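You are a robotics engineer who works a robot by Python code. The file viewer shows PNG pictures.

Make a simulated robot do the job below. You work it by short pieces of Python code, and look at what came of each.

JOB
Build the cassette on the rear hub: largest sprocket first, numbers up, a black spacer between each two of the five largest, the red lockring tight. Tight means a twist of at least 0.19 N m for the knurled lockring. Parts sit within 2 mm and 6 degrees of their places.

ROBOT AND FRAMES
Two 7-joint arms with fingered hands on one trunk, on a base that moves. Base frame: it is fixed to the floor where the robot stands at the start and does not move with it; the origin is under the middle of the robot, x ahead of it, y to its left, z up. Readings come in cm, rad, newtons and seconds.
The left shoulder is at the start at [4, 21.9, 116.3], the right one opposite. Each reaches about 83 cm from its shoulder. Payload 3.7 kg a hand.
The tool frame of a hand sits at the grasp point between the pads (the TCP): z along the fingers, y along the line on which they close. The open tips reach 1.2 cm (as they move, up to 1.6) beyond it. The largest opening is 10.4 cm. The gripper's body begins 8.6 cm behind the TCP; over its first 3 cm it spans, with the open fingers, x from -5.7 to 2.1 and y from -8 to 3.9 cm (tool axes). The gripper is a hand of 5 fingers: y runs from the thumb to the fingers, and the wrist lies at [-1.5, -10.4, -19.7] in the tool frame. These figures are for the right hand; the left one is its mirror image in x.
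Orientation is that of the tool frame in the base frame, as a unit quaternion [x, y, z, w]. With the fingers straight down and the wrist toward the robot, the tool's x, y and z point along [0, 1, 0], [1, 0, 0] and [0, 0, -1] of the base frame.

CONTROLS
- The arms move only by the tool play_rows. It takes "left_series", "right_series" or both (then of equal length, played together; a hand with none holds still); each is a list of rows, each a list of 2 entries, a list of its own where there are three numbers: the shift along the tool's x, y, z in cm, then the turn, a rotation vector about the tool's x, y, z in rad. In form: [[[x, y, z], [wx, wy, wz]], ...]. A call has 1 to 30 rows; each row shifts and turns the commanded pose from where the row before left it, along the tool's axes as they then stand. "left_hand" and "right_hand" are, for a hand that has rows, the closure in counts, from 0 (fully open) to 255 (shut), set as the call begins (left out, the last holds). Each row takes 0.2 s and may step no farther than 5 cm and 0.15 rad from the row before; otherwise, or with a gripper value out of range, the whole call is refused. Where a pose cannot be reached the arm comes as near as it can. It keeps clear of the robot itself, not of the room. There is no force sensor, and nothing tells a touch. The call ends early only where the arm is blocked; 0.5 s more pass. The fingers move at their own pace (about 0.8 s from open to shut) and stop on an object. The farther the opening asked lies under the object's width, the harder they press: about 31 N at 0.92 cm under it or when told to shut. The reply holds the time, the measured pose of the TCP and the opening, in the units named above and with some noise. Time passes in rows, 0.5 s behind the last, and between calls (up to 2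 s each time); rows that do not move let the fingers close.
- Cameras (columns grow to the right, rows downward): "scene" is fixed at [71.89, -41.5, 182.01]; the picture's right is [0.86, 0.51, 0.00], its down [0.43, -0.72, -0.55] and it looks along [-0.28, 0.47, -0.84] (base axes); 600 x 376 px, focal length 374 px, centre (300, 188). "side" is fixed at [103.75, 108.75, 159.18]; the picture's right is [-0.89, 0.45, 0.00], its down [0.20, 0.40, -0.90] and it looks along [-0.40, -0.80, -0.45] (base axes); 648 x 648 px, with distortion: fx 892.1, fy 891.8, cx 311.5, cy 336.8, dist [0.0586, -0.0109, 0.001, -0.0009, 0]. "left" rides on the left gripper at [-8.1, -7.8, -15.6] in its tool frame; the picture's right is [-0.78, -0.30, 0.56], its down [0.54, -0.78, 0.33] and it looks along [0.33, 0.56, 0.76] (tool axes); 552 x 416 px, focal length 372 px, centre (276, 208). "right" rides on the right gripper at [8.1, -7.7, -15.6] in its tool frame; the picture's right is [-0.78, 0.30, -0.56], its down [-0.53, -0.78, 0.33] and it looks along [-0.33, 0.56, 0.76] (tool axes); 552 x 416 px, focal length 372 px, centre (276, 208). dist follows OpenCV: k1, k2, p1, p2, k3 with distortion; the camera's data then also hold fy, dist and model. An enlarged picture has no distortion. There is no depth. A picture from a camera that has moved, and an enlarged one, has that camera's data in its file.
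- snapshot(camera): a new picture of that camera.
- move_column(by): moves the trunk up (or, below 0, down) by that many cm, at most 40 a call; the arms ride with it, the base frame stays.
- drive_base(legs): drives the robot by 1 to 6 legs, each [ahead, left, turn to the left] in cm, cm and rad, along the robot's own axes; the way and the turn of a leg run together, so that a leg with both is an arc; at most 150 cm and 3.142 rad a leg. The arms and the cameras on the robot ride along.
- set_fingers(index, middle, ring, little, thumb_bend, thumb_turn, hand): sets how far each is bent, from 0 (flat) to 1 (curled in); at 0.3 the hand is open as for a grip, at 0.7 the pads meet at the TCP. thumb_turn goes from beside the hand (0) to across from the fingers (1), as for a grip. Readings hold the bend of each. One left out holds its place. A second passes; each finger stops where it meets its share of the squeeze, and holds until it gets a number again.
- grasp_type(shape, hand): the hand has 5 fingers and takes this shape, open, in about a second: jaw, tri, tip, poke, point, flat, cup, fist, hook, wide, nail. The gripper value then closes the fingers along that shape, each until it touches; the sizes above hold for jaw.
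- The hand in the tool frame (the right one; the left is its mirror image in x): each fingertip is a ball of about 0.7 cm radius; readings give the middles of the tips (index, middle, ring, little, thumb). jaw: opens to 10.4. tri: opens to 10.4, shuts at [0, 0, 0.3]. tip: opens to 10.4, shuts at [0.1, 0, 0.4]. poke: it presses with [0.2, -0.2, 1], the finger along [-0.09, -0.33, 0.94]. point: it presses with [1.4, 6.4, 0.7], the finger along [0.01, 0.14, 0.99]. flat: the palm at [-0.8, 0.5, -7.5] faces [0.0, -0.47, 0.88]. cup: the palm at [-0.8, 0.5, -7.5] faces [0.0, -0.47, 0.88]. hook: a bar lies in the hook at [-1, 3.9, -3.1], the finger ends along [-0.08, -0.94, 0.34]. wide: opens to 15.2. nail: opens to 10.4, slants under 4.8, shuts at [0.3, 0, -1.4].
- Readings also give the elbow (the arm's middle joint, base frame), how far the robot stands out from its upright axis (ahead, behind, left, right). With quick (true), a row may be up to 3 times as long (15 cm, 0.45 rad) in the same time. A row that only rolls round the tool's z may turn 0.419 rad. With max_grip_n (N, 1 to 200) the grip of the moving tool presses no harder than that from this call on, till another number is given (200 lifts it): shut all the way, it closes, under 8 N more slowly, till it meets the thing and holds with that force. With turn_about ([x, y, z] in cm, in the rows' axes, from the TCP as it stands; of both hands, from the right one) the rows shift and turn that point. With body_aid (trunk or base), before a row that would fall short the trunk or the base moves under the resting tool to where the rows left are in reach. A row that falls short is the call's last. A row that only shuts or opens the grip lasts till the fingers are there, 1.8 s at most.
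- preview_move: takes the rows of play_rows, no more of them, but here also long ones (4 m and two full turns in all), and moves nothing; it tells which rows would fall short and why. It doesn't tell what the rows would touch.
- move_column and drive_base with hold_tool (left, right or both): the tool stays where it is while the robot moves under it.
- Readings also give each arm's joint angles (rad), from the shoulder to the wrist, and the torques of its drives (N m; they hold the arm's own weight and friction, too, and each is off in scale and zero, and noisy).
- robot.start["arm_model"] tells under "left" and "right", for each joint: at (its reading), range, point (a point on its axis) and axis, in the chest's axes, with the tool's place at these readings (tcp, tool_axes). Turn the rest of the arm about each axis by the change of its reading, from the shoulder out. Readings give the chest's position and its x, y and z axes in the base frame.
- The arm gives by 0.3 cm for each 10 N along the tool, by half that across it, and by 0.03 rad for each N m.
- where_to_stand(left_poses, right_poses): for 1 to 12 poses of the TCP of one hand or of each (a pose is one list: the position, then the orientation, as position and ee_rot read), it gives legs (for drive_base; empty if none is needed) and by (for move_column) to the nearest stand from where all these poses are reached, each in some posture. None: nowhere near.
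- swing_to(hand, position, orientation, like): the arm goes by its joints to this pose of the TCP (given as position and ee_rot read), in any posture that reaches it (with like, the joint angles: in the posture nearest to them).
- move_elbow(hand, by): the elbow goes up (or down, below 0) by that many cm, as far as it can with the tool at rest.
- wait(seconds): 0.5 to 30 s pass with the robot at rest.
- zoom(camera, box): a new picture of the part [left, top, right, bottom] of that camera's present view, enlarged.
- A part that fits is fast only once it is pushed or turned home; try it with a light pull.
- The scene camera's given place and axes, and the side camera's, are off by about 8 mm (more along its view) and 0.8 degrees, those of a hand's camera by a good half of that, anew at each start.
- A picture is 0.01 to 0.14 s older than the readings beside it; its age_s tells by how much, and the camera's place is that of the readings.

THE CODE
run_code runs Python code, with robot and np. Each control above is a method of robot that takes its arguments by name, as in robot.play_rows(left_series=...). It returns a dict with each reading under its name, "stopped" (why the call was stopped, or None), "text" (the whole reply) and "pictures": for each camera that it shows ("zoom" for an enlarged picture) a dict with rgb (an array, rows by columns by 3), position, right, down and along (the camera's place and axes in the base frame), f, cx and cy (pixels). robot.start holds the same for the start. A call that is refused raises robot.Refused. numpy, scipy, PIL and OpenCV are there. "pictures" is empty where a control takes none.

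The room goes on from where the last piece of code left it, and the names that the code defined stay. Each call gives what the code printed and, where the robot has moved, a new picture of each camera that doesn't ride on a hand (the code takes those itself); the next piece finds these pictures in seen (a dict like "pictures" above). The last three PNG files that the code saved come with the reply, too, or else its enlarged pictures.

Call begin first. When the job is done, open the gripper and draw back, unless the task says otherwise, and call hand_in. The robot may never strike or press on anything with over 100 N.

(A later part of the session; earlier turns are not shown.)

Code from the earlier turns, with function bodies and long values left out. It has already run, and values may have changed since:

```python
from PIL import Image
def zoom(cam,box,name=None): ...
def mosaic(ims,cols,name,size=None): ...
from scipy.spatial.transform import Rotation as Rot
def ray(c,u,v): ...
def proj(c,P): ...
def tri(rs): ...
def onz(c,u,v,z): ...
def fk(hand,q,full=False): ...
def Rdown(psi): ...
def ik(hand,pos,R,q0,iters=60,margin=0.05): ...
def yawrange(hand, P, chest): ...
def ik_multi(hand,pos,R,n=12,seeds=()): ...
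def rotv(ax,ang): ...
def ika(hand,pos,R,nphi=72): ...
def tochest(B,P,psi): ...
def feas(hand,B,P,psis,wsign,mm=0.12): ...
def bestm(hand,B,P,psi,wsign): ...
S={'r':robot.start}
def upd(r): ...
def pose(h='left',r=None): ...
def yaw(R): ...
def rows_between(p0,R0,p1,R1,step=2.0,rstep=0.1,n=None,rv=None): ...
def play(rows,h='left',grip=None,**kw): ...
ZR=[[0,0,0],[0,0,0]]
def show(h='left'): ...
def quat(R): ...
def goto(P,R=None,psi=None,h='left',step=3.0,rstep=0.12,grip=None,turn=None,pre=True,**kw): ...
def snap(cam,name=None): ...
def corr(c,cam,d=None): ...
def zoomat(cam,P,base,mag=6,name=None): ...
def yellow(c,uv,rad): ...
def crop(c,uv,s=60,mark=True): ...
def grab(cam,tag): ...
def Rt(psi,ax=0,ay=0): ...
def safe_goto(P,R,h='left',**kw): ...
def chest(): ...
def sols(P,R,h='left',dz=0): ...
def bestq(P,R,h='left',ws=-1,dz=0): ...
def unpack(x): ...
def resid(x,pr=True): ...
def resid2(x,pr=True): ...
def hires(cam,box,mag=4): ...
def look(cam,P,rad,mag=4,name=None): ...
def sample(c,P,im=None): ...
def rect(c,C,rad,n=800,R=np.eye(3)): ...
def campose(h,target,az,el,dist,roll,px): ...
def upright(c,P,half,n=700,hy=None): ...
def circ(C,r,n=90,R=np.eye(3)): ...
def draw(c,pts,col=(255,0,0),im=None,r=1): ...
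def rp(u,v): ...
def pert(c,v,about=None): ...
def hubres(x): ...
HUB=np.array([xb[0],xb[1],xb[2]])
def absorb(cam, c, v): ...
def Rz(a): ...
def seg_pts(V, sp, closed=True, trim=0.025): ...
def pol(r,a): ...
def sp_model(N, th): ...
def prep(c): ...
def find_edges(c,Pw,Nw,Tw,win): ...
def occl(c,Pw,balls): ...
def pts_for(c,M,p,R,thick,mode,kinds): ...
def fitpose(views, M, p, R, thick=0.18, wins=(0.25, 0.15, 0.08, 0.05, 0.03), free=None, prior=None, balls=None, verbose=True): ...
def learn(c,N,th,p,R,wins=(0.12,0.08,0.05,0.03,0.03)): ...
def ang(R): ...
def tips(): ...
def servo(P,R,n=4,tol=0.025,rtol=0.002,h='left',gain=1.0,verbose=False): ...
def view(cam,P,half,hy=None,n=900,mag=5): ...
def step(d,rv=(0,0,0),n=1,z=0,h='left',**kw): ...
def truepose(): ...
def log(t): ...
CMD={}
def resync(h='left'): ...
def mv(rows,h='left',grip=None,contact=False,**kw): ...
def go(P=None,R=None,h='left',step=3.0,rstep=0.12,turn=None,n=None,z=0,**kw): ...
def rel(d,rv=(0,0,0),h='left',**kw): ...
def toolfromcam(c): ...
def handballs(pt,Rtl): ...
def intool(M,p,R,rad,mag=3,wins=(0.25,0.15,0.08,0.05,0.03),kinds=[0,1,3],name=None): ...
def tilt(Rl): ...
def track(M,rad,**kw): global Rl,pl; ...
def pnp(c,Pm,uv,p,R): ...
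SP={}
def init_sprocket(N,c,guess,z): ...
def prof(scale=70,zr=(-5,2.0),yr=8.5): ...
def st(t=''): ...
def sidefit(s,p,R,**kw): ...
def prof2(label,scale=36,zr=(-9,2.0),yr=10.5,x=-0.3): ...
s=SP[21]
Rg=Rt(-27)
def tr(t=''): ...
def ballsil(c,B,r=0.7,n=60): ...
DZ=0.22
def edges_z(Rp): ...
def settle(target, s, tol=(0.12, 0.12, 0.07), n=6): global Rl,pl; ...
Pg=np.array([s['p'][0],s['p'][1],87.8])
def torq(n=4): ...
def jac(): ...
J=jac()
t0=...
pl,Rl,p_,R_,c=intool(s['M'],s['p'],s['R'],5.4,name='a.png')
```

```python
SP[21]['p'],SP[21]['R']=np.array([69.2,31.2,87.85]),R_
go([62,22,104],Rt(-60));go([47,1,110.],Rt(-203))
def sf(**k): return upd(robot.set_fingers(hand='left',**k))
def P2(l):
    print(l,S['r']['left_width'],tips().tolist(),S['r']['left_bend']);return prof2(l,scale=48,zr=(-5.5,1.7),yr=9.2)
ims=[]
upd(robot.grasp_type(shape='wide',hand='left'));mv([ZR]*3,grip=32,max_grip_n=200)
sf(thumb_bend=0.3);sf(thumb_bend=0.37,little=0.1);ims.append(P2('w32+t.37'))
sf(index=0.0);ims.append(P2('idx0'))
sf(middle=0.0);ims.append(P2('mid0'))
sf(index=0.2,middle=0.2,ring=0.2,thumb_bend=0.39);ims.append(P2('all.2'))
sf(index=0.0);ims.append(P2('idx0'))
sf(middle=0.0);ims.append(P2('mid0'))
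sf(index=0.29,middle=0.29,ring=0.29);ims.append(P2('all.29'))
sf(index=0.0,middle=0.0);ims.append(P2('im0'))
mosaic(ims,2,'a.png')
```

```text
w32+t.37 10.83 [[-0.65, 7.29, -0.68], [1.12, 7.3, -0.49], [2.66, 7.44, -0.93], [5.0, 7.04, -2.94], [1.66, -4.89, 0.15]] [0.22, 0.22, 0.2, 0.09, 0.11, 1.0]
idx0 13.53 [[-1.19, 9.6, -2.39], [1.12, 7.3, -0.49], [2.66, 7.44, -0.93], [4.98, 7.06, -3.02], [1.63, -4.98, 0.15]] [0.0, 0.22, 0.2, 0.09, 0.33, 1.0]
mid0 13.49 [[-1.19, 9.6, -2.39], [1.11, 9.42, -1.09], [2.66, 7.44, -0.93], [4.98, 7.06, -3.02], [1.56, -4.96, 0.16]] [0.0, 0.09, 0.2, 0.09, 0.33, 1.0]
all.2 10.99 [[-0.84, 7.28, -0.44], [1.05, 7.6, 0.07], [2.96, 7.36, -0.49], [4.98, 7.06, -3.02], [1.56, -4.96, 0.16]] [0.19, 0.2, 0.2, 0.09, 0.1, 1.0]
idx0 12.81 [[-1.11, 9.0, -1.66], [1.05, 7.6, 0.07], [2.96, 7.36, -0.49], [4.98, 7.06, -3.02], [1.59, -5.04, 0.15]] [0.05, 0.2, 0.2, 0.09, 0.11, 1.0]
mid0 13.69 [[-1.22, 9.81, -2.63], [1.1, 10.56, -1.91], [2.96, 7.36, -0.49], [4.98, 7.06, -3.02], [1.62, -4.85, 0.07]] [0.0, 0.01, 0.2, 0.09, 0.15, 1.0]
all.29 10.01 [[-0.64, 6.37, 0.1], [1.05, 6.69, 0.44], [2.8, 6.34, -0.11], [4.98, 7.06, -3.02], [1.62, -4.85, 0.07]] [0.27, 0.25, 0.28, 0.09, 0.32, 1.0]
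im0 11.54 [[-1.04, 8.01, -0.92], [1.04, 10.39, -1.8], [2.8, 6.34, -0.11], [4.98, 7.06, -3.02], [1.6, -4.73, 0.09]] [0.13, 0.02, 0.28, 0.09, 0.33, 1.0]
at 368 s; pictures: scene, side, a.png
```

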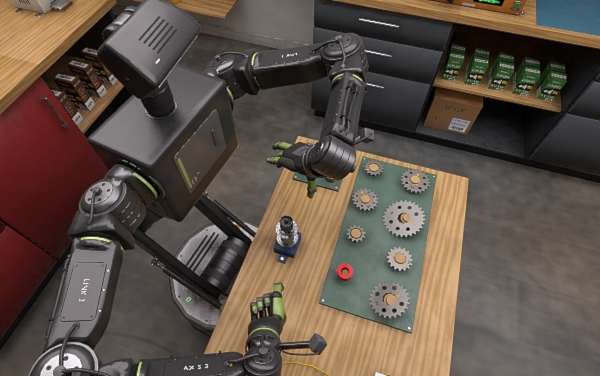

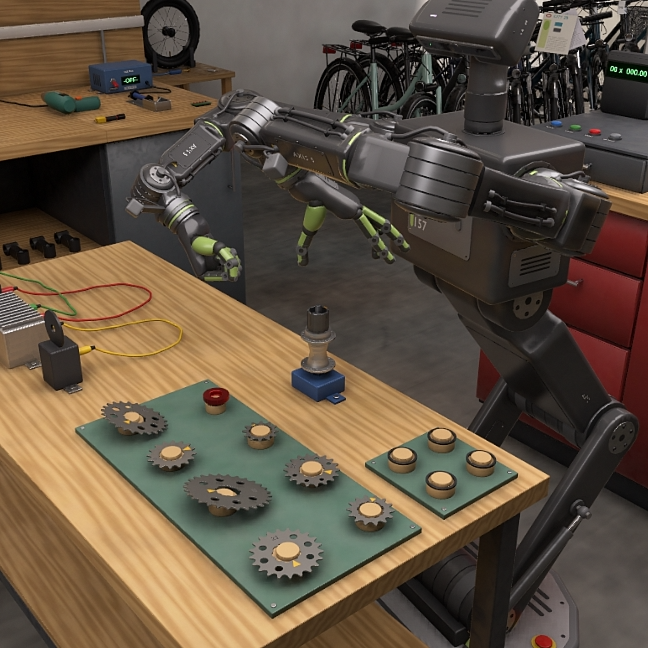

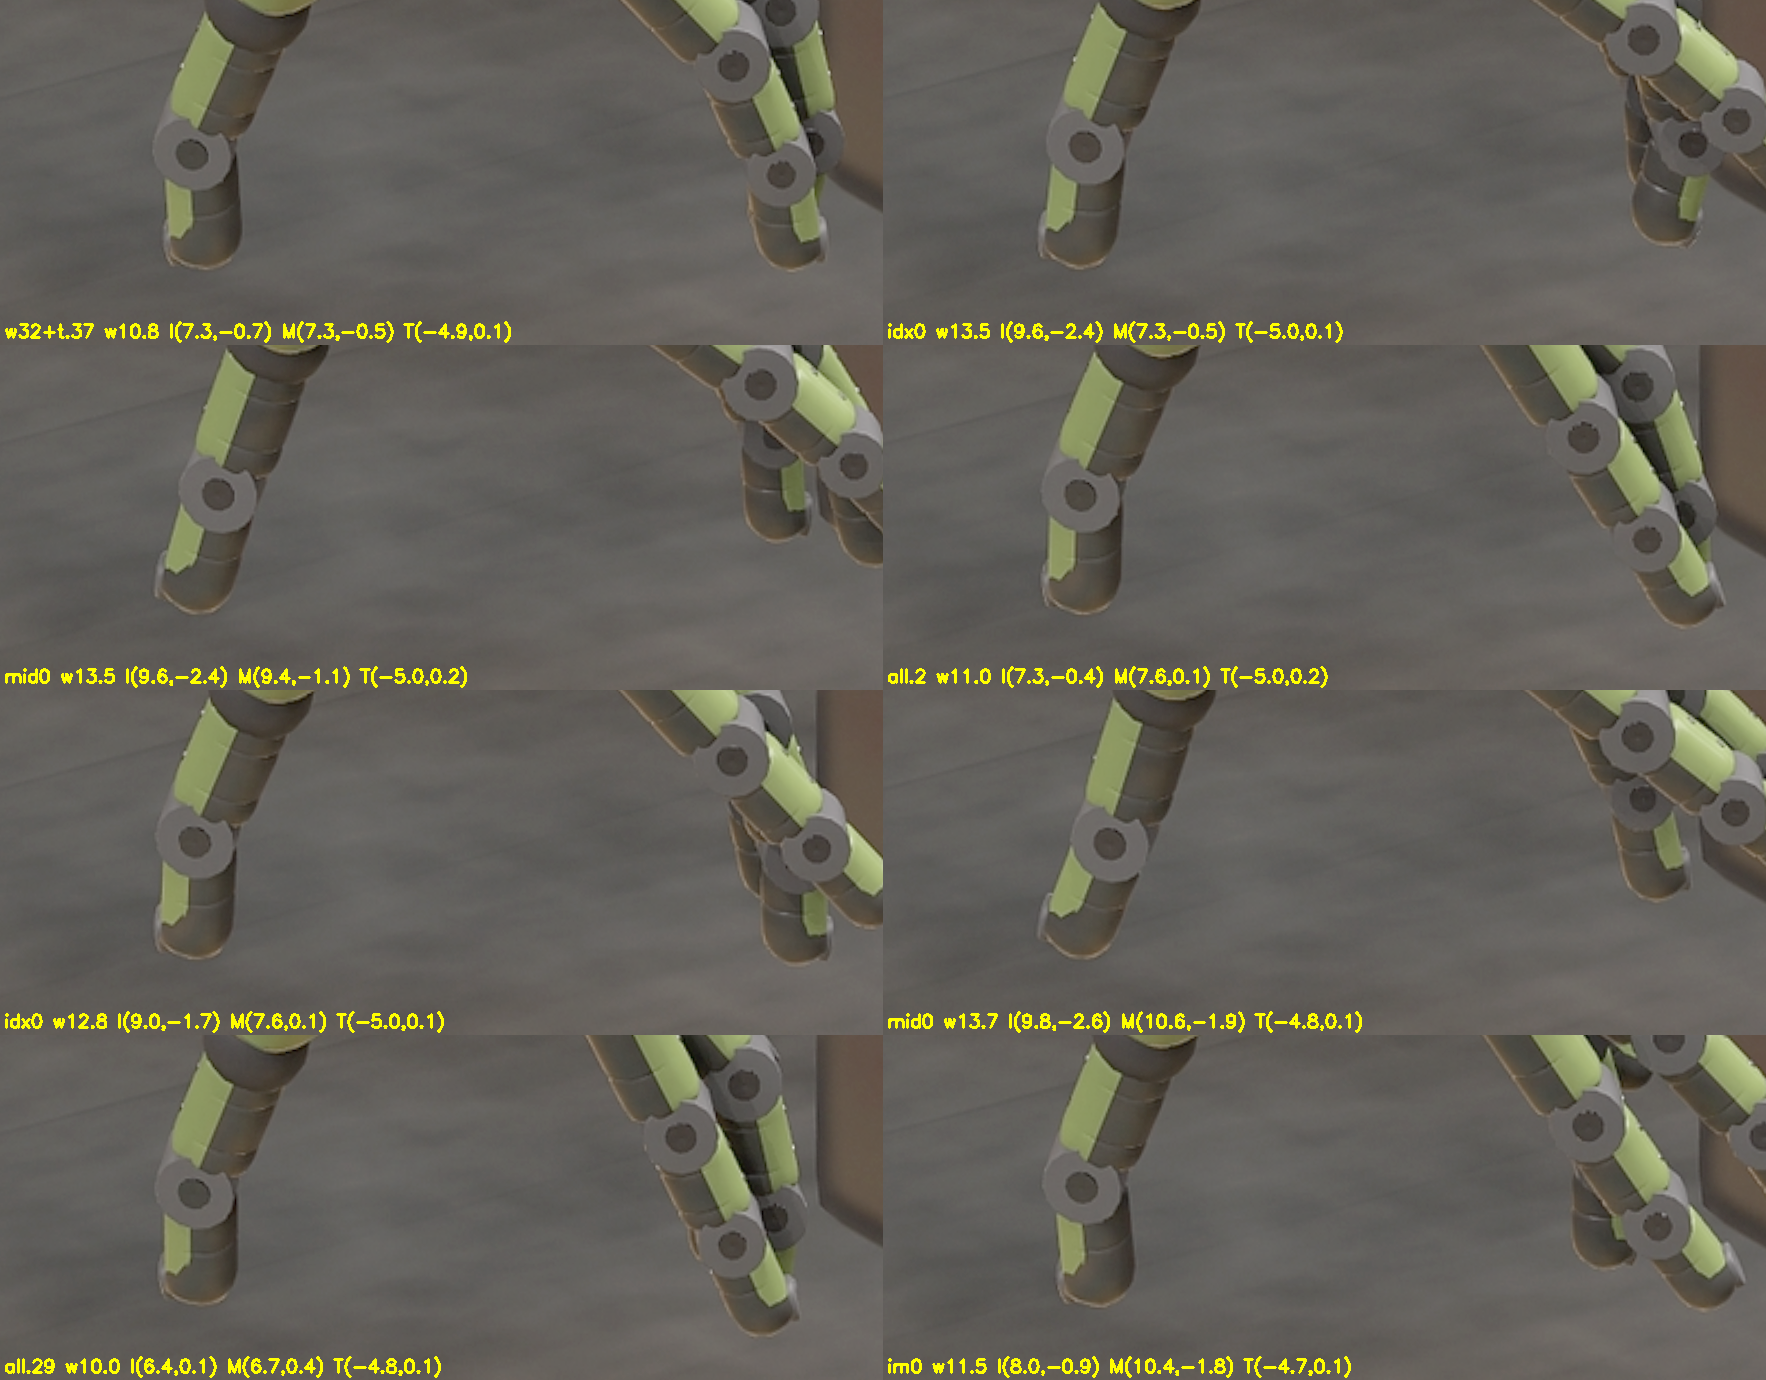

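```python
def stab(l,n=6):
    b=[];t=[]
    for i in range(n): r=upd(robot.wait(seconds=0.5+0.013*i));b.append(r['left_bend']);t.append(r['left_fingertips'])
    b=np.array(b);t=np.array(t);print(l,'w',r['left_width'],'thumb',t[:,4].mean(0).round(2),'bend',b[:,4].tolist(),'turn',b[-1,5],'spread f',np.ptp(b[:,:3],axis=0).round(2),'I',t[-1,0],'M',t[-1,1],'R',t[-1,2])
ims=[]
upd(robot.grasp_type(shape='wide',hand='left'));mv([ZR]*3,grip=32);stab('w32')
for tb,tt in[(0.39,0.98),(0.43,0.98),(0.47,0.98),(0.43,0.93),(0.39,0.93),(0.43,1.0)]:
    sf(thumb_bend=tb,thumb_turn=tt);stab((tb,tt));ims.append(prof2(str((tb,tt)),scale=48,zr=(-5.5,1.7),yr=9.2))
mosaic(ims,2,'a.png')
for g in[60,75,90,105,120]: mv([ZR]*3,grip=g);stab('wide%d'%g)
```

```text
w32 w 13.3 thumb [ 0.04 -7.43 -0.67] bend [0.0, 0.0, 0.0, 0.0, 0.0, 0.0] turn 1.0 spread f [0. 0. 0.] I [-0.61  7.33 -0.71] M [ 1.04  7.32 -0.67] R [ 2.75  7.34 -0.9 ]
(0.39, 0.98) w 11.13 thumb [-0.29 -5.31  0.31] bend [0.11, 0.11, 0.11, 0.11, 0.11, 0.11] turn 1.0 spread f [0. 0. 0.] I [-0.61  7.33 -0.71] M [ 1.04  7.32 -0.67] R [ 2.75  7.34 -0.9 ]
(0.43, 0.98) w 11.0 thumb [-0.14 -5.12  0.24] bend [0.11, 0.11, 0.11, 0.11, 0.11, 0.11] turn 1.0 spread f [0. 0. 0.] I [-0.61  7.33 -0.71] M [ 1.04  7.32 -0.67] R [ 2.75  7.34 -0.9 ]
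(0.47, 0.98) w 10.76 thumb [-0.09 -4.84  0.29] bend [0.11, 0.11, 0.11, 0.11, 0.11, 0.11] turn 1.0 spread f [0. 0. 0.] I [-0.61  7.33 -0.71] M [ 1.04  7.32 -0.67] R [ 2.75  7.34 -0.9 ]
(0.43, 0.93) w 11.12 thumb [-0.97 -5.3   0.33] bend [0.1, 0.1, 0.1, 0.1, 0.1, 0.1] turn 0.97 spread f [0. 0. 0.] I [-0.61  7.33 -0.71] M [ 1.04  7.32 -0.67] R [ 2.75  7.34 -0.9 ]
(0.39, 0.93) w 11.24 thumb [-1.05 -5.46  0.32] bend [0.11, 0.11, 0.11, 0.11, 0.11, 0.11] turn 0.96 spread f [0. 0. 0.] I [-0.61  7.33 -0.71] M [ 1.04  7.32 -0.67] R [ 2.75  7.34 -0.9 ]
(0.43, 1.0) w 11.01 thumb [ 0.12 -5.05  0.18] bend [0.11, 0.11, 0.11, 0.11, 0.11, 0.11] turn 1.0 spread f [0. 0. 0.] I [-0.61  7.33 -0.71] M [ 1.04  7.32 -0.67] R [ 2.75  7.34 -0.9 ]
wide60 w 11.72 thumb [-0.01 -6.46 -0.17] bend [0.11, 0.11, 0.11, 0.11, 0.11, 0.11] turn 0.97 spread f [0. 0. 0.] I [-0.56  6.53 -0.06] M [1.04 6.58 0.15] R [ 2.7   6.67 -0.35]
wide75 w 10.63 thumb [ 0.02 -6.2   0.08] bend [0.28, 0.28, 0.28, 0.28, 0.28, 0.28] turn 0.97 spread f [0. 0. 0.] I [-0.59  6.04  0.17] M [1.05 6.19 0.31] R [ 2.68  6.18 -0.12]
wide90 w 9.43 thumb [ 0.1  -5.71  0.16] bend [0.35, 0.35, 0.35, 0.35, 0.35, 0.35] turn 0.97 spread f [0. 0. 0.] I [-0.55  5.56  0.47] M [1.14 5.54 0.39] R [ 2.64  5.75 -0.05]
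wide105 w 8.94 thumb [ 0.04 -5.34  0.31] bend [0.36, 0.36, 0.36, 0.36, 0.36, 0.36] turn 0.98 spread f [0. 0. 0.] I [-0.64  5.22  0.37] M [1.09 5.15 0.38] R [2.66 5.21 0.07]
wide120 w 8.17 thumb [ 0.02 -4.78  0.29] bend [0.38, 0.38, 0.38, 0.38, 0.38, 0.38] turn 0.99 spread f [0. 0. 0.] I [-0.55  4.71  0.39] M [1.14 4.7  0.38] R [2.75 4.83 0.06]
at 421 s; pictures: scene, side, a.png
```

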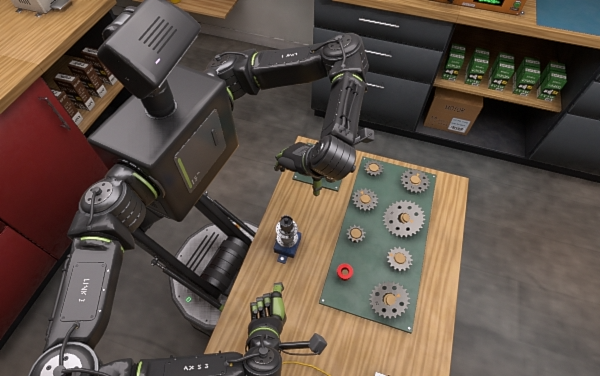

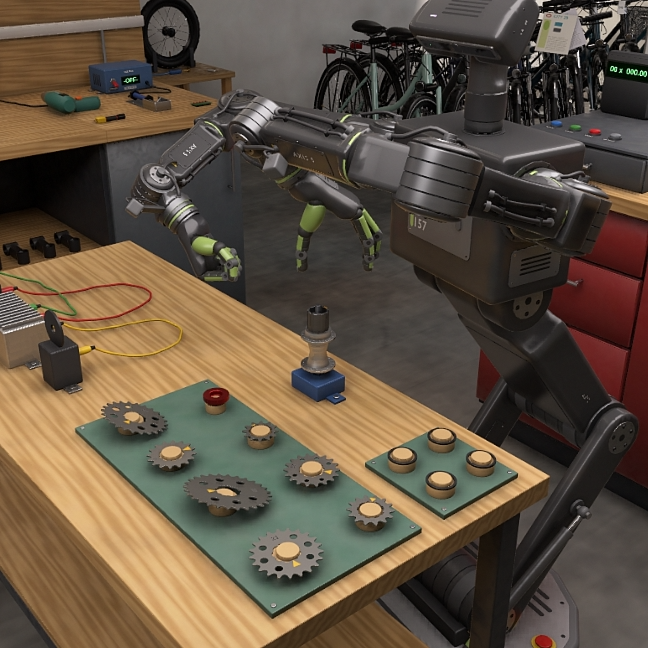

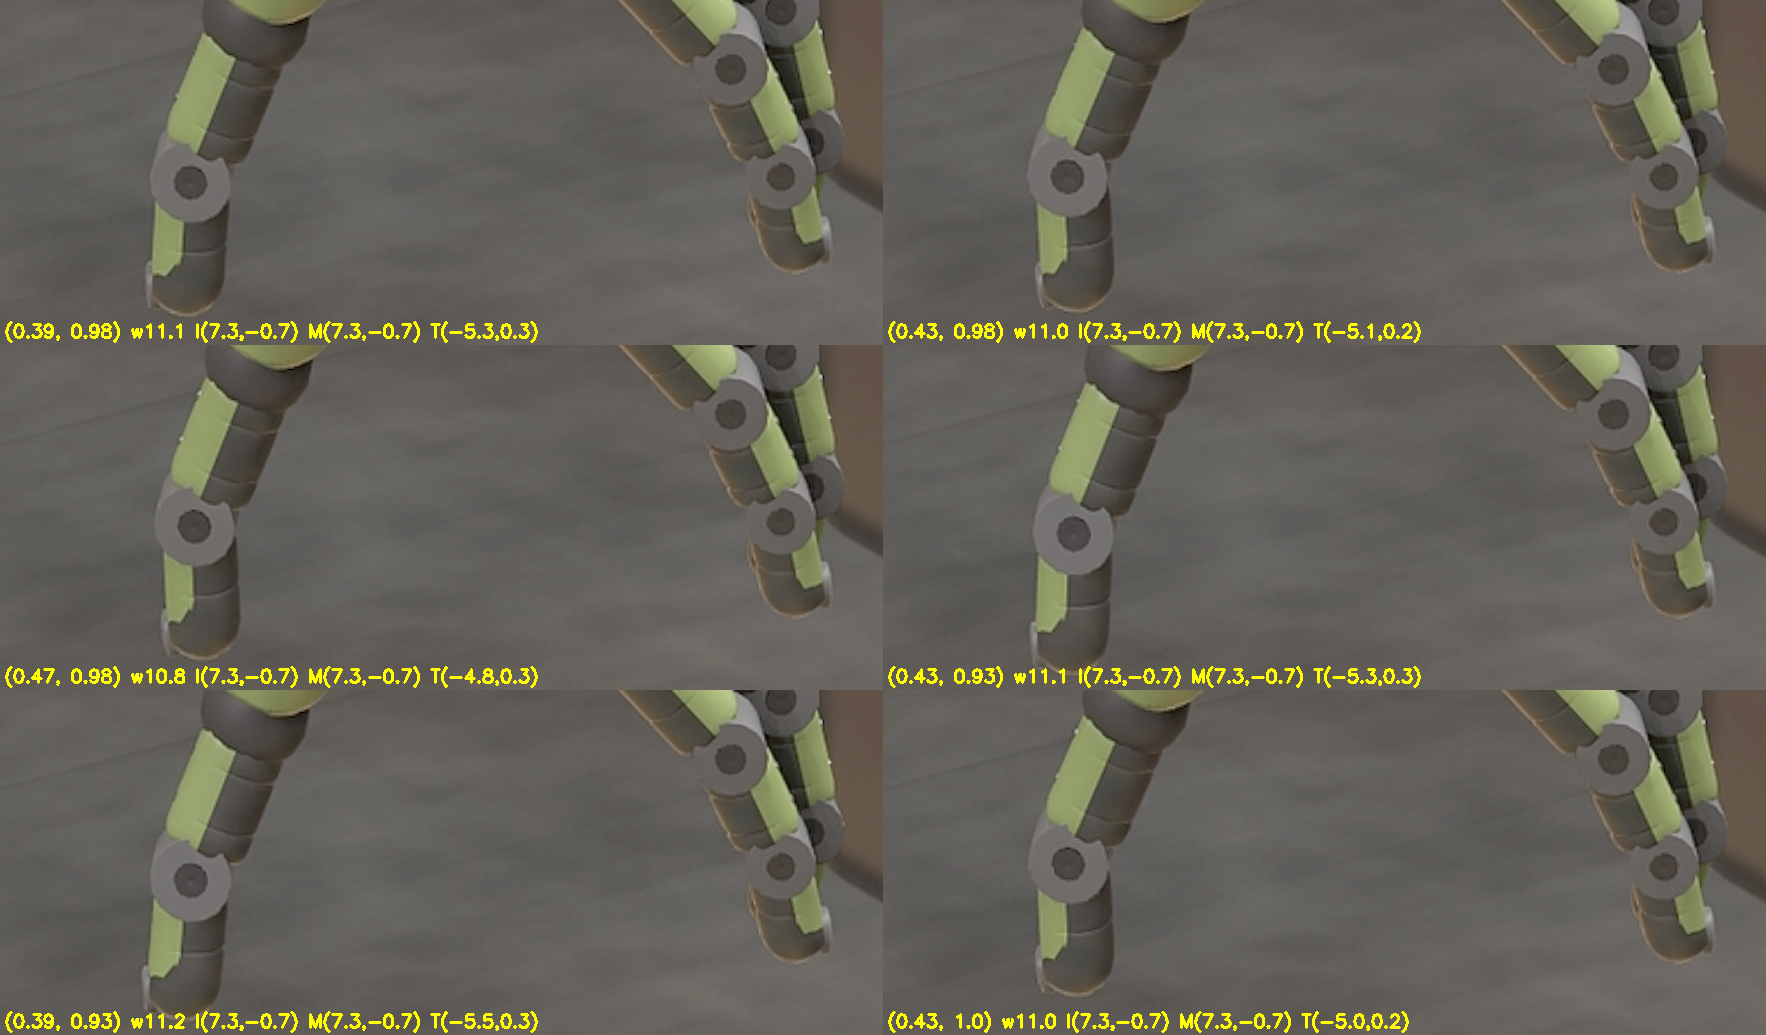

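```python
mv([ZR]*3,grip=32);sf(thumb_bend=0.47,thumb_turn=0.98);print(tips().tolist())
Rg=Rt(-203);t=tips()[4]
def tcp_for(tip,world): return np.array(world)-Rg@(tip-[0,0,DZ])
Pt=tcp_for(t,HUB-Rg[:,1]*2.75+[0,0,-0.5])
go(Pt+[0,0,5],Rg);go(Pt,Rg,step=1);show()
ims=[P2('free')];t0=torq(3)
for i in range(3):
    rel(Rg[:,1]*0.3,step=0.15,contact=True);tq=torq(3);F=-np.linalg.lstsq(jac()[:3,:4].T,(tq-t0)[:4],rcond=None)[0]
    print('F',(Rg.T@F).round(1),(Rg.T@(pose()[0]-CMD['left'][0])).round(2));ims.append(P2('push%d'%i))
rel(-Rg[:,1]*1.2,step=0.4,contact=True);rel([0,0,4],step=1)
mosaic(ims,2,'a.png')
```

```text
[[-0.61, 7.24, -0.6], [1.11, 7.37, -0.52], [2.71, 7.42, -0.82], [4.31, 6.88, -2.88], [-0.17, -4.77, 0.25]]
left p [44.36 -5.63 99.29] yaw 157.00 z [-0.0017 -0.0011 -1.    ] w 10.82 q [ 1.79  0.08 -1.74  1.61  2.34 -1.76 -2.11] elb [ 47.  18. 123.]
free 10.82 [[-0.61, 7.24, -0.6], [1.11, 7.37, -0.52], [2.71, 7.42, -0.82], [4.31, 6.88, -2.88], [-0.19, -5.07, 0.31]] [0.22, 0.22, 0.2, 0.12, 0.11, 1.0]
F [-0.7 -0.4 -0.2] [ 0.02 -0.21 -0.03]
push0 10.82 [[-0.61, 7.24, -0.6], [1.11, 7.37, -0.52], [2.71, 7.42, -0.82], [4.31, 6.88, -2.88], [-0.19, -5.07, 0.31]] [0.22, 0.22, 0.2, 0.12, 0.11, 1.0]
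F [-0.8 -0.6 -0.7] [ 0.02 -0.12  0.15]
push1 10.82 [[-0.61, 7.24, -0.6], [1.11, 7.37, -0.52], [2.71, 7.42, -0.82], [4.31, 6.88, -2.88], [-0.19, -5.07, 0.31]] [0.22, 0.22, 0.2, 0.12, 0.11, 1.0]
F [-0.9 -0.  -0.9] [ 0.13 -0.1   0.09]
push2 11.5 [[-0.61, 7.24, -0.6], [1.11, 7.37, -0.52], [2.71, 7.42, -0.82], [4.31, 6.88, -2.88], [0.28, -5.55, 0.15]] [0.22, 0.22, 0.2, 0.12, 0.1, 1.0]
at 435 s; pictures: scene, side, a.png
```

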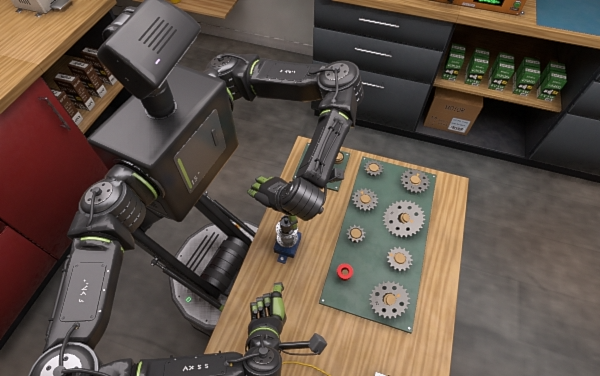

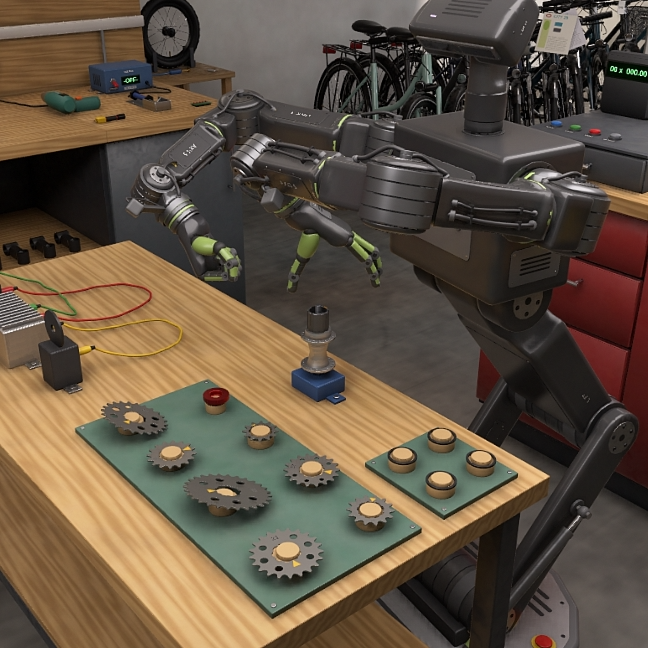

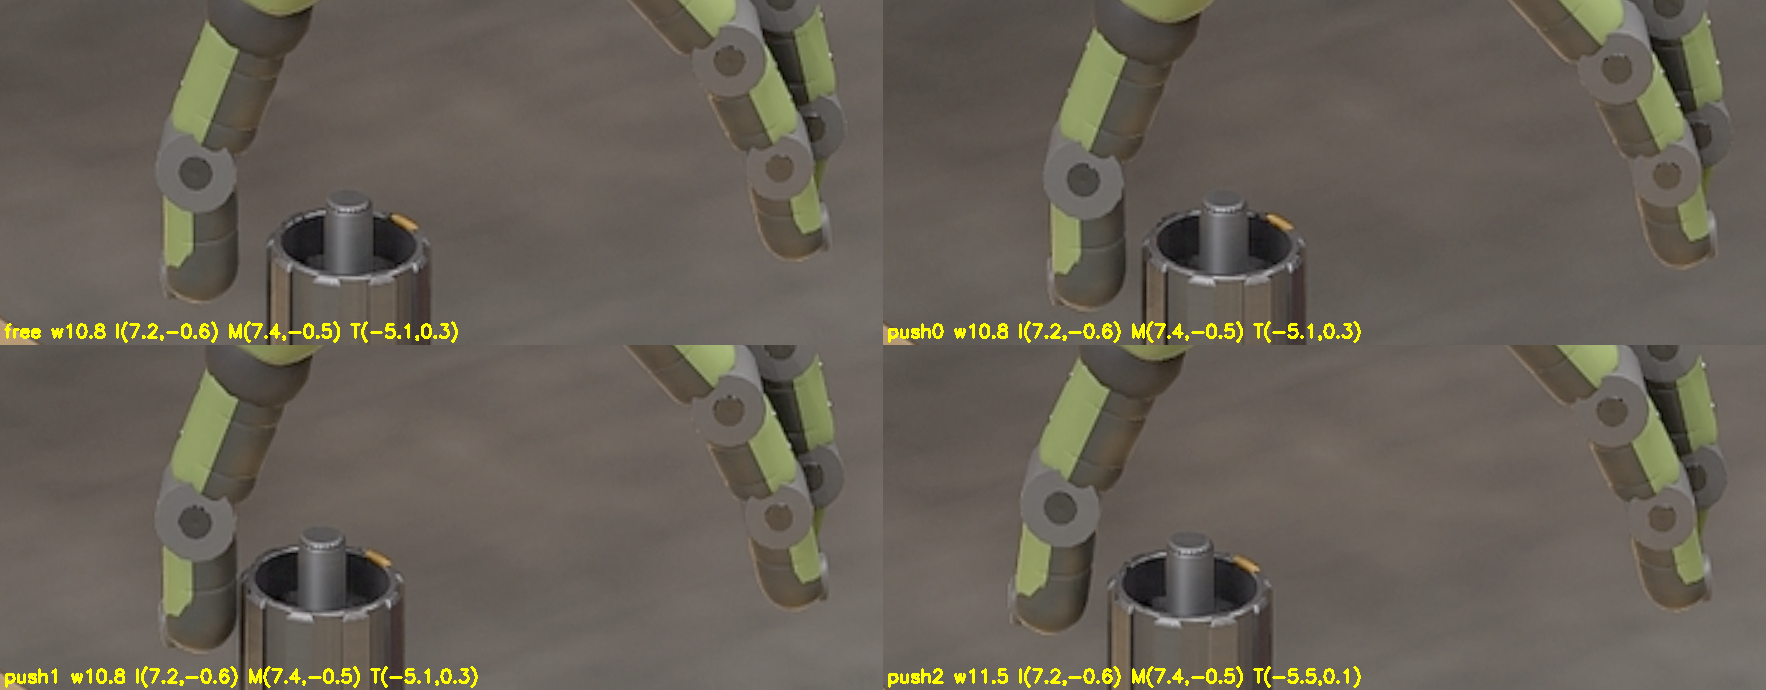

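```python
go([52,4,108],Rt(-150));go([66,14,100],Rt(-58));show()
mv([ZR]*3,grip=22,max_grip_n=14);sf(thumb_bend=0.25,thumb_turn=1.0);upd(robot.wait(seconds=1));print(tips().tolist(),S['r']['left_bend'])
s=SP[28]
def grasp_pose(s,az,alpha,pc,beta=0):
    n=s['R'][:,2];y=np.array([np.cos(np.radians(az)),np.sin(np.radians(az)),0]);y-=n*(y@n);y/=np.linalg.norm(y)
    G=np.stack([np.cross(y,-n),y,-n],1);R=G@Rot.from_rotvec(np.radians([alpha,beta,0])).as_matrix()
    return s['p']-R@np.array(pc),R
t=tips();zf=t[0,2]-DZ-0.2;zt=0.28-DZ-0.55;yf=(t[0,1]+t[1,1])/2-0.7;yc=yf-5.6;yt=yc-5.6
al=np.degrees(np.arctan2(zt-zf,yf-yt));pc=np.array([0.2,yc-0.25,(zf+zt)/2]);print(al,pc)
Pg,Rg=grasp_pose(s,-58,al,pc)
print(Pg,[(Pg+Rg@(x-[0,0,DZ])).round(2) for x in t],Pg+Rg@[0.1,-4.85,0.06])
go(Pg-Rg[:,2]*4,Rg);show();robot.wait(seconds=.5)
pl,Rl,p_,R_,c=intool(s['M'],s['p'],s['R'],6.8,name='a.png');print(pl,tilt(Rl),p_)
```

```text
left p [66.06 14.12 99.93] yaw -57.95 z [-8.0e-04 -4.4e-03 -1.0e+00] w 11.5 q [ 2.01  0.78 -2.14  1.54  2.28 -0.78 -0.65] elb [ 36.  37. 126.]
[[-0.6, 7.61, -0.89], [1.1, 7.6, -0.72], [2.68, 7.71, -1.11], [4.41, 7.11, -3.03], [-0.08, -6.28, 0.02]] [0.19, 0.2, 0.18, 0.1, 0.23, 0.98]
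4.187398288592715 [ 0.2    1.055 -0.9  ]
[70.56702714 17.81157031 87.28505035] [array([74.01, 10.92, 87.63]), array([75.41, 11.82, 87.98]), array([76.67, 12.44, 88.82]), array([77.32, 13.39, 91.21]), array([67.02, 22.97, 87.89])] [68.00764211 21.92133151 87.59409911]
left p [69.62 16.92 91.02] yaw -56.73 z [ 0.2161  0.2178 -0.9518] w 12.49 q [ 1.83  0.76 -2.16  1.59  1.68 -0.53 -0.38] elb [ 38.  37. 122.]
fit n [454] med mm [0.042] shifts [[0.0, -0.0, 0.0]]
[0.26606802 0.94488376 3.07381663] [-0.22 -4.11] [71.06559344 16.8196421  88.11823687]
at 445 s; pictures: scene, side, a.png
```

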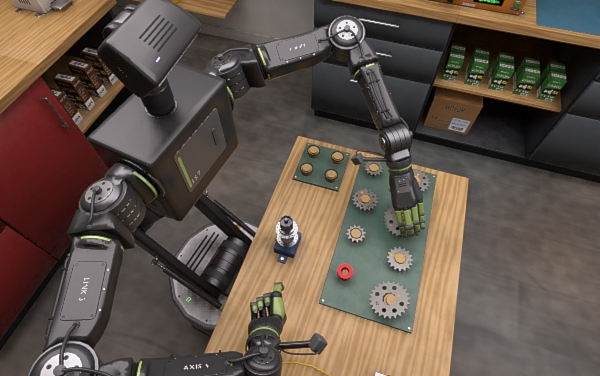

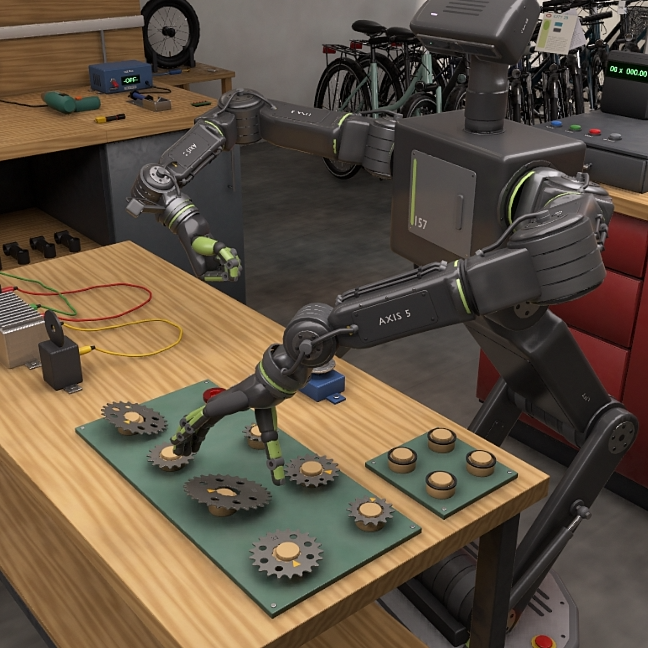

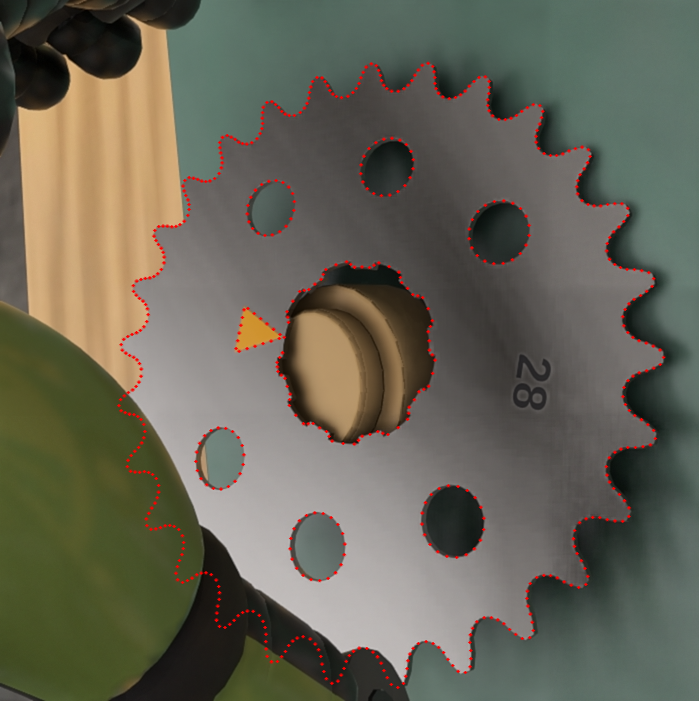

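```python
go(Pg-Rg[:,2]*1.2-Rg[:,1]*-0.15,Rg,step=1);go(Pg,Rg,step=0.4)
settle([0.2,1.2,-0.9],s,tol=(0.15,0.13,0.08));st();edges_z(s['Rp'])
sf(thumb_bend=0.38,thumb_turn=1.0);tr('t.38')
sf(thumb_bend=0.5,thumb_turn=1.0);tr('t.5')
upd(robot.wait(seconds=1));tr('wait')
Image.fromarray(view('side',s['p'],9,6,1100)['rgb']).save('a.png');snap('left','b.png');
```

```text
fit n [353] med mm [0.041] shifts [[0.0, 0.0, -0.0]]
  settle [ 0.074  0.987 -0.865] [-0.21 -4.03]
fit n [346] med mm [0.041] shifts [[0.0, -0.0, 0.0]]
  settle [ 0.085  1.107 -0.899] [-0.24 -3.92]
 w 12.52 p [70.38, 18.0, 87.2] tips [[-0.56, 7.72, -0.88], [1.1, 7.6, -0.72], [2.68, 7.71, -1.11], [-0.08, -6.28, 0.02]] bend [0.19, 0.2, 0.18, 0.08, 0.21, 0.98]
   ball centre below top face: I 0.19 M 0.35 R -0.03 T 0.24
t.38 w 12.01 p [70.37, 17.99, 87.19] tips [[-0.56, 7.72, -0.88], [1.1, 7.6, -0.72], [2.68, 7.71, -1.11], [0.06, -5.8, 0.18]] bend [0.19, 0.2, 0.18, 0.08, 0.33, 1.0]
fit n [339] med mm [0.04] shifts [[-0.0, -0.0, -0.0]]
in tool [ 0.11   1.112 -0.945] tilt [-0.29 -3.6 ] world [71.12  16.901 88.009] ang -5.78 wtilt [-14.49  -9.54] w 12.01
   ball centre below top face: I 0.20 M 0.37 R -0.01 T 0.51
t.5 w 11.84 p [70.37, 17.99, 87.19] tips [[-0.56, 7.72, -0.88], [1.1, 7.6, -0.72], [2.68, 7.71, -1.11], [-0.1, -5.53, 0.19]] bend [0.19, 0.2, 0.18, 0.08, 0.33, 1.0]
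fit n [344] med mm [0.042] shifts [[-0.0, -0.0, 0.0]]
in tool [ 0.114  1.112 -0.936] tilt [-0.24 -3.89] world [71.125 16.905 88.002] ang -5.80 wtilt [-14.6   -9.27] w 11.84
   ball centre below top face: I 0.23 M 0.39 R 0.01 T 0.49
wait w 11.73 p [70.37, 17.99, 87.19] tips [[-0.56, 7.72, -0.88], [1.1, 7.6, -0.72], [2.68, 7.71, -1.11], [-0.07, -5.54, 0.26]] bend [0.19, 0.2, 0.18, 0.08, 0.33, 1.0]
fit n [348] med mm [0.041] shifts [[-0.0, 0.0, 0.0]]
in tool [ 0.115  1.111 -0.934] tilt [-0.24 -3.95] world [71.127 16.905 88.   ] ang -5.85 wtilt [-14.63  -9.22] w 11.73
   ball centre below top face: I 0.23 M 0.39 R 0.01 T 0.56
at 452 s; pictures: scene, side, a.png, b.png
```

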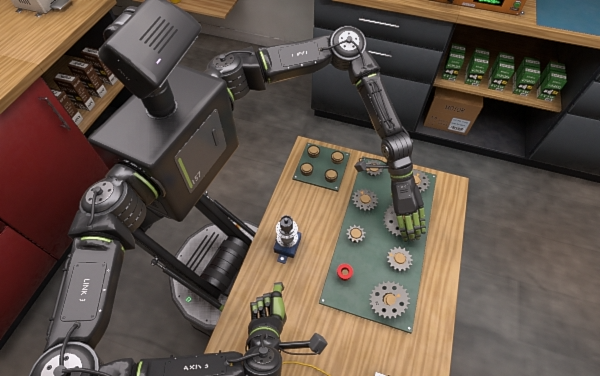

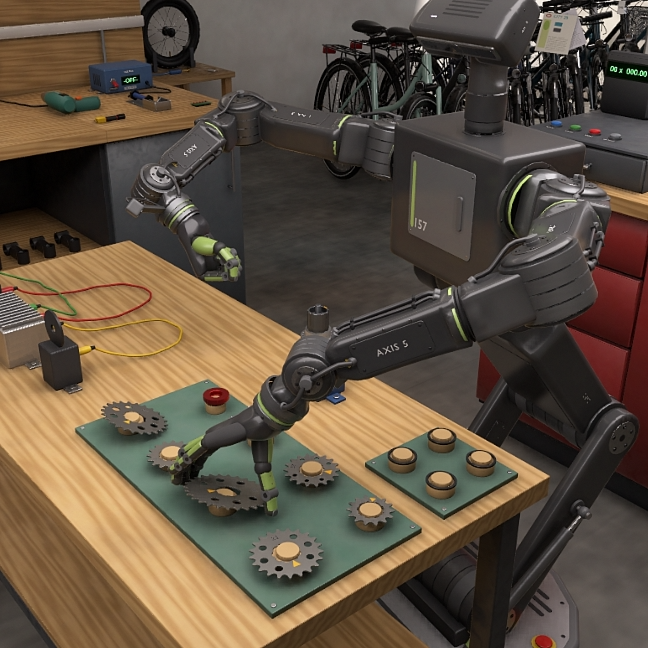

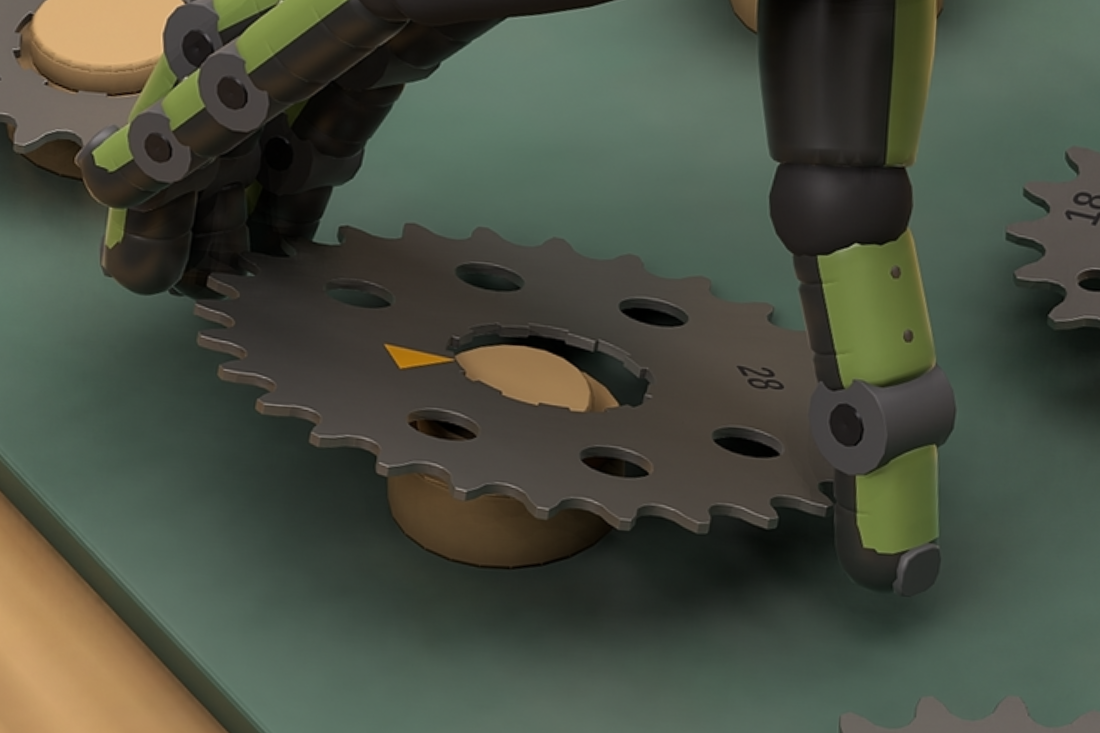

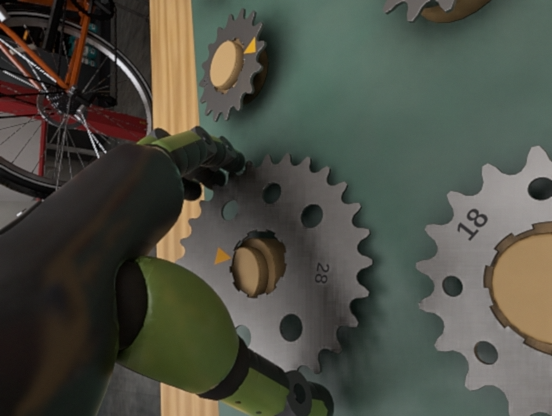

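```python
for i in range(3): upd(robot.wait(seconds=0.5));st()
r=sf(index=0.25,middle=0.25,thumb_bend=0.5);tr('both');print(r['text'][:120])
for i in range(3): upd(robot.wait(seconds=0.5));st()
tr('later')
Image.fromarray(view('side',s['p'],9,6,1100)['rgb']).save('a.png');snap('left','b.png');
```

```text
w 11.71 p [70.37, 17.99, 87.19] tips [[-0.56, 7.72, -0.88], [1.1, 7.6, -0.72], [2.68, 7.71, -1.11], [-0.07, -5.54, 0.26]] bend [0.19, 0.2, 0.18, 0.08, 0.33, 1.0]
 w 11.71 p [70.37, 17.99, 87.19] tips [[-0.56, 7.72, -0.88], [1.1, 7.6, -0.72], [2.68, 7.71, -1.11], [-0.07, -5.54, 0.26]] bend [0.19, 0.2, 0.18, 0.08, 0.33, 1.0]
 w 11.71 p [70.37, 17.99, 87.19] tips [[-0.56, 7.72, -0.88], [1.1, 7.6, -0.72], [2.68, 7.71, -1.11], [-0.07, -5.54, 0.26]] bend [0.19, 0.2, 0.18, 0.08, 0.33, 1.0]
both w 11.71 p [70.47, 17.98, 87.24] tips [[-0.82, 7.34, -0.53], [1.1, 7.22, 0.07], [2.68, 7.71, -1.11], [-0.23, -5.78, 0.1]] bend [0.21, 0.23, 0.18, 0.08, 0.1, 1.0]
fit n [183] med mm [0.093] shifts [[-0.0, 0.0, 0.0]]
in tool [ 0.252  1.078 -0.606] tilt [-3.79 -0.94] world [71.312 17.027 87.745] ang -7.54 wtilt [-15.88 -13.53] w 11.71
   ball centre below top face: I -0.13 M 0.60 R -0.47 T 0.35
clock: 454.8
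left_position: [70.47, 17.98, 87.24]
left_ee_rot: [0.948, 0.278, 0.136, -0.075]
left_width: 11.71
left_shap
 w 11.71 p [70.47, 17.9, 87.35] tips [[-0.78, 7.16, -0.4], [1.21, 6.88, 0.35], [2.68, 7.71, -1.11], [0.02, -5.93, 0.12]] bend [0.21, 0.24, 0.18, 0.08, 0.08, 1.0]
 w 11.62 p [70.47, 17.93, 87.32] tips [[-0.83, 7.01, -0.3], [0.83, 6.72, 0.28], [2.68, 7.71, -1.11], [-0.37, -6.16, 0.07]] bend [0.23, 0.25, 0.18, 0.08, 0.05, 1.0]
 w 11.62 p [70.46, 17.95, 87.32] tips [[-0.83, 7.01, -0.3], [0.83, 6.72, 0.28], [2.68, 7.71, -1.11], [-0.5, -6.09, -0.06]] bend [0.23, 0.26, 0.18, 0.08, 0.05, 1.0]
later w 11.62 p [70.46, 17.95, 87.32] tips [[-0.83, 7.01, -0.3], [0.83, 6.72, 0.28], [2.68, 7.71, -1.11], [-0.5, -6.09, -0.06]] bend [0.23, 0.26, 0.18, 0.08, 0.05, 1.0]
fit n [327] med mm [0.037] shifts [[-0.0, 0.0, 0.0]]
in tool [-0.007  0.418 -1.241] tilt [-2.56  2.93] world [70.422 17.325 88.34 ] ang -7.37 wtilt [-12.7  -16.08] w 11.62
   ball centre below top face: I 0.39 M 1.05 R -0.30 T 1.24
at 456 s; pictures: scene, side, a.png, b.png
```

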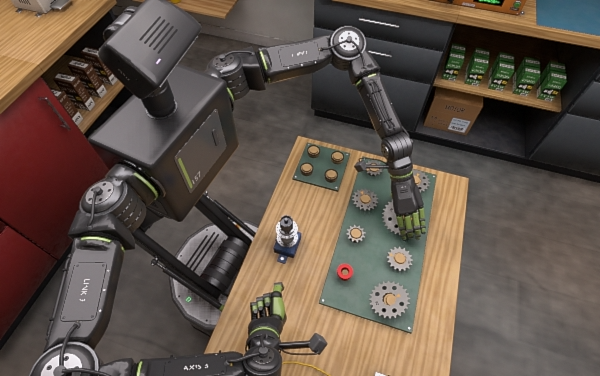

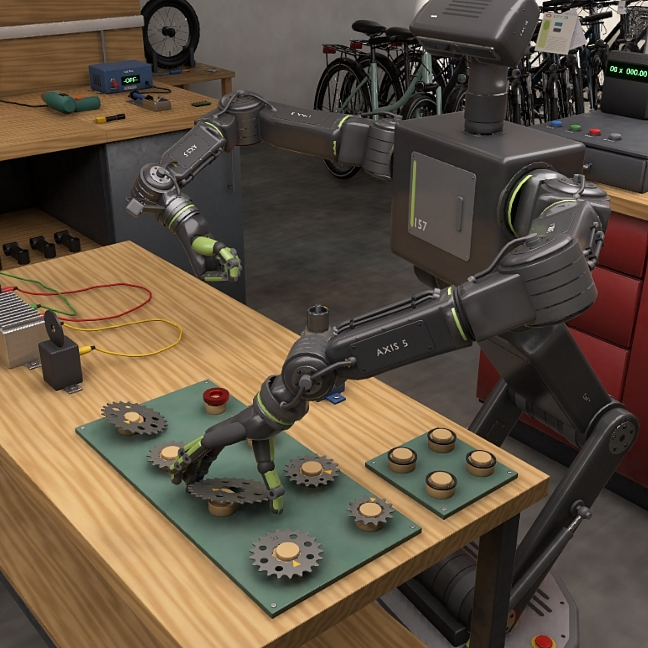

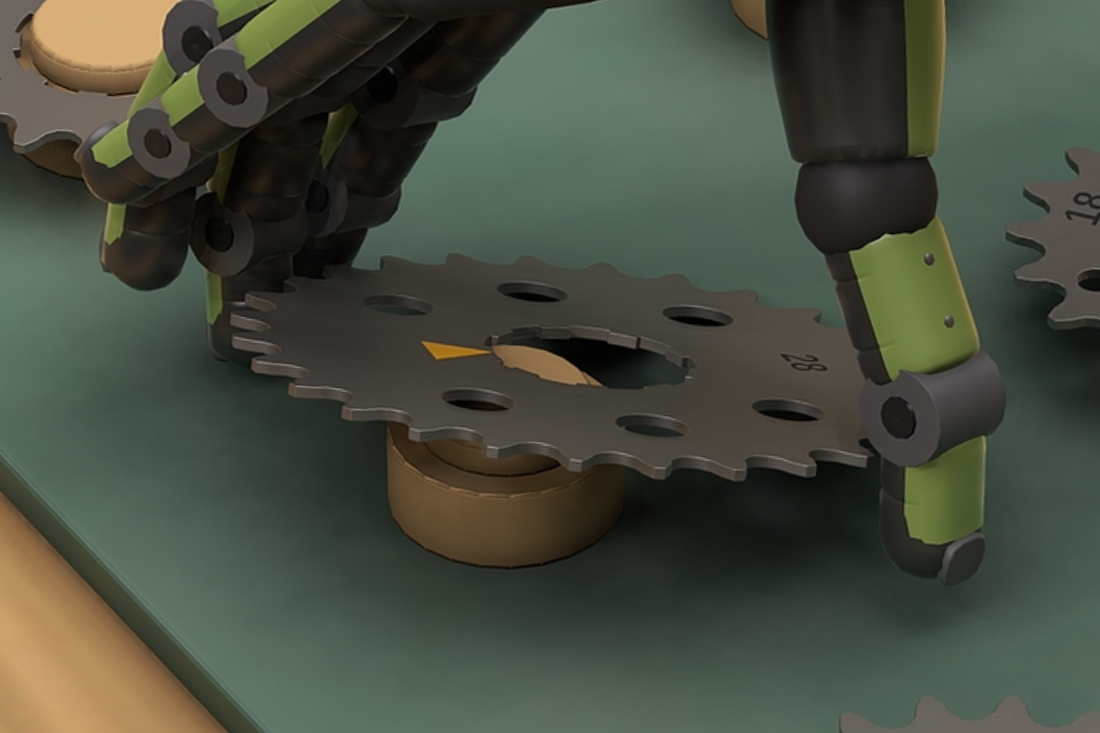

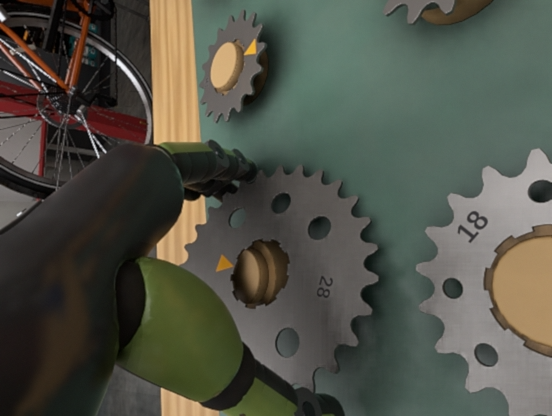

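```python
upd(robot.wait(seconds=1));tr('rest')
rel([0,0,0.3],step=0.1,contact=True);tr('up')
Image.fromarray(view('side',s['p'],9,6,1100)['rgb']).save('a.png')
```

```text
rest w 11.62 p [70.46, 17.95, 87.32] tips [[-0.83, 7.01, -0.3], [0.83, 6.72, 0.28], [2.68, 7.71, -1.11], [-0.5, -6.09, -0.06]] bend [0.23, 0.26, 0.18, 0.08, 0.05, 1.0]
fit n [327] med mm [0.041] shifts [[0.0, -0.0, -0.0]]
in tool [-0.009  0.412 -1.242] tilt [-2.56  2.93] world [70.418 17.326 88.341] ang -7.36 wtilt [-12.7  -16.07] w 11.62
   ball centre below top face: I 0.39 M 1.05 R -0.30 T 1.24
up w 11.66 p [70.41, 17.83, 87.67] tips [[-0.82, 6.9, -0.28], [1.18, 6.83, 0.24], [2.68, 7.71, -1.11], [-0.59, -6.18, -0.08]] bend [0.24, 0.25, 0.18, 0.08, 0.04, 1.0]
fit n [333] med mm [0.038] shifts [[-0.0, -0.0, 0.0]]
in tool [-0.147  0.32  -0.981] tilt [-2.47  1.52] world [70.332 17.424 88.443] ang -6.39 wtilt [-13.51 -14.91] w 11.66
   ball centre below top face: I 0.30 M 0.91 R -0.40 T 0.82
at 458 s; pictures: scene, side, a.png
```

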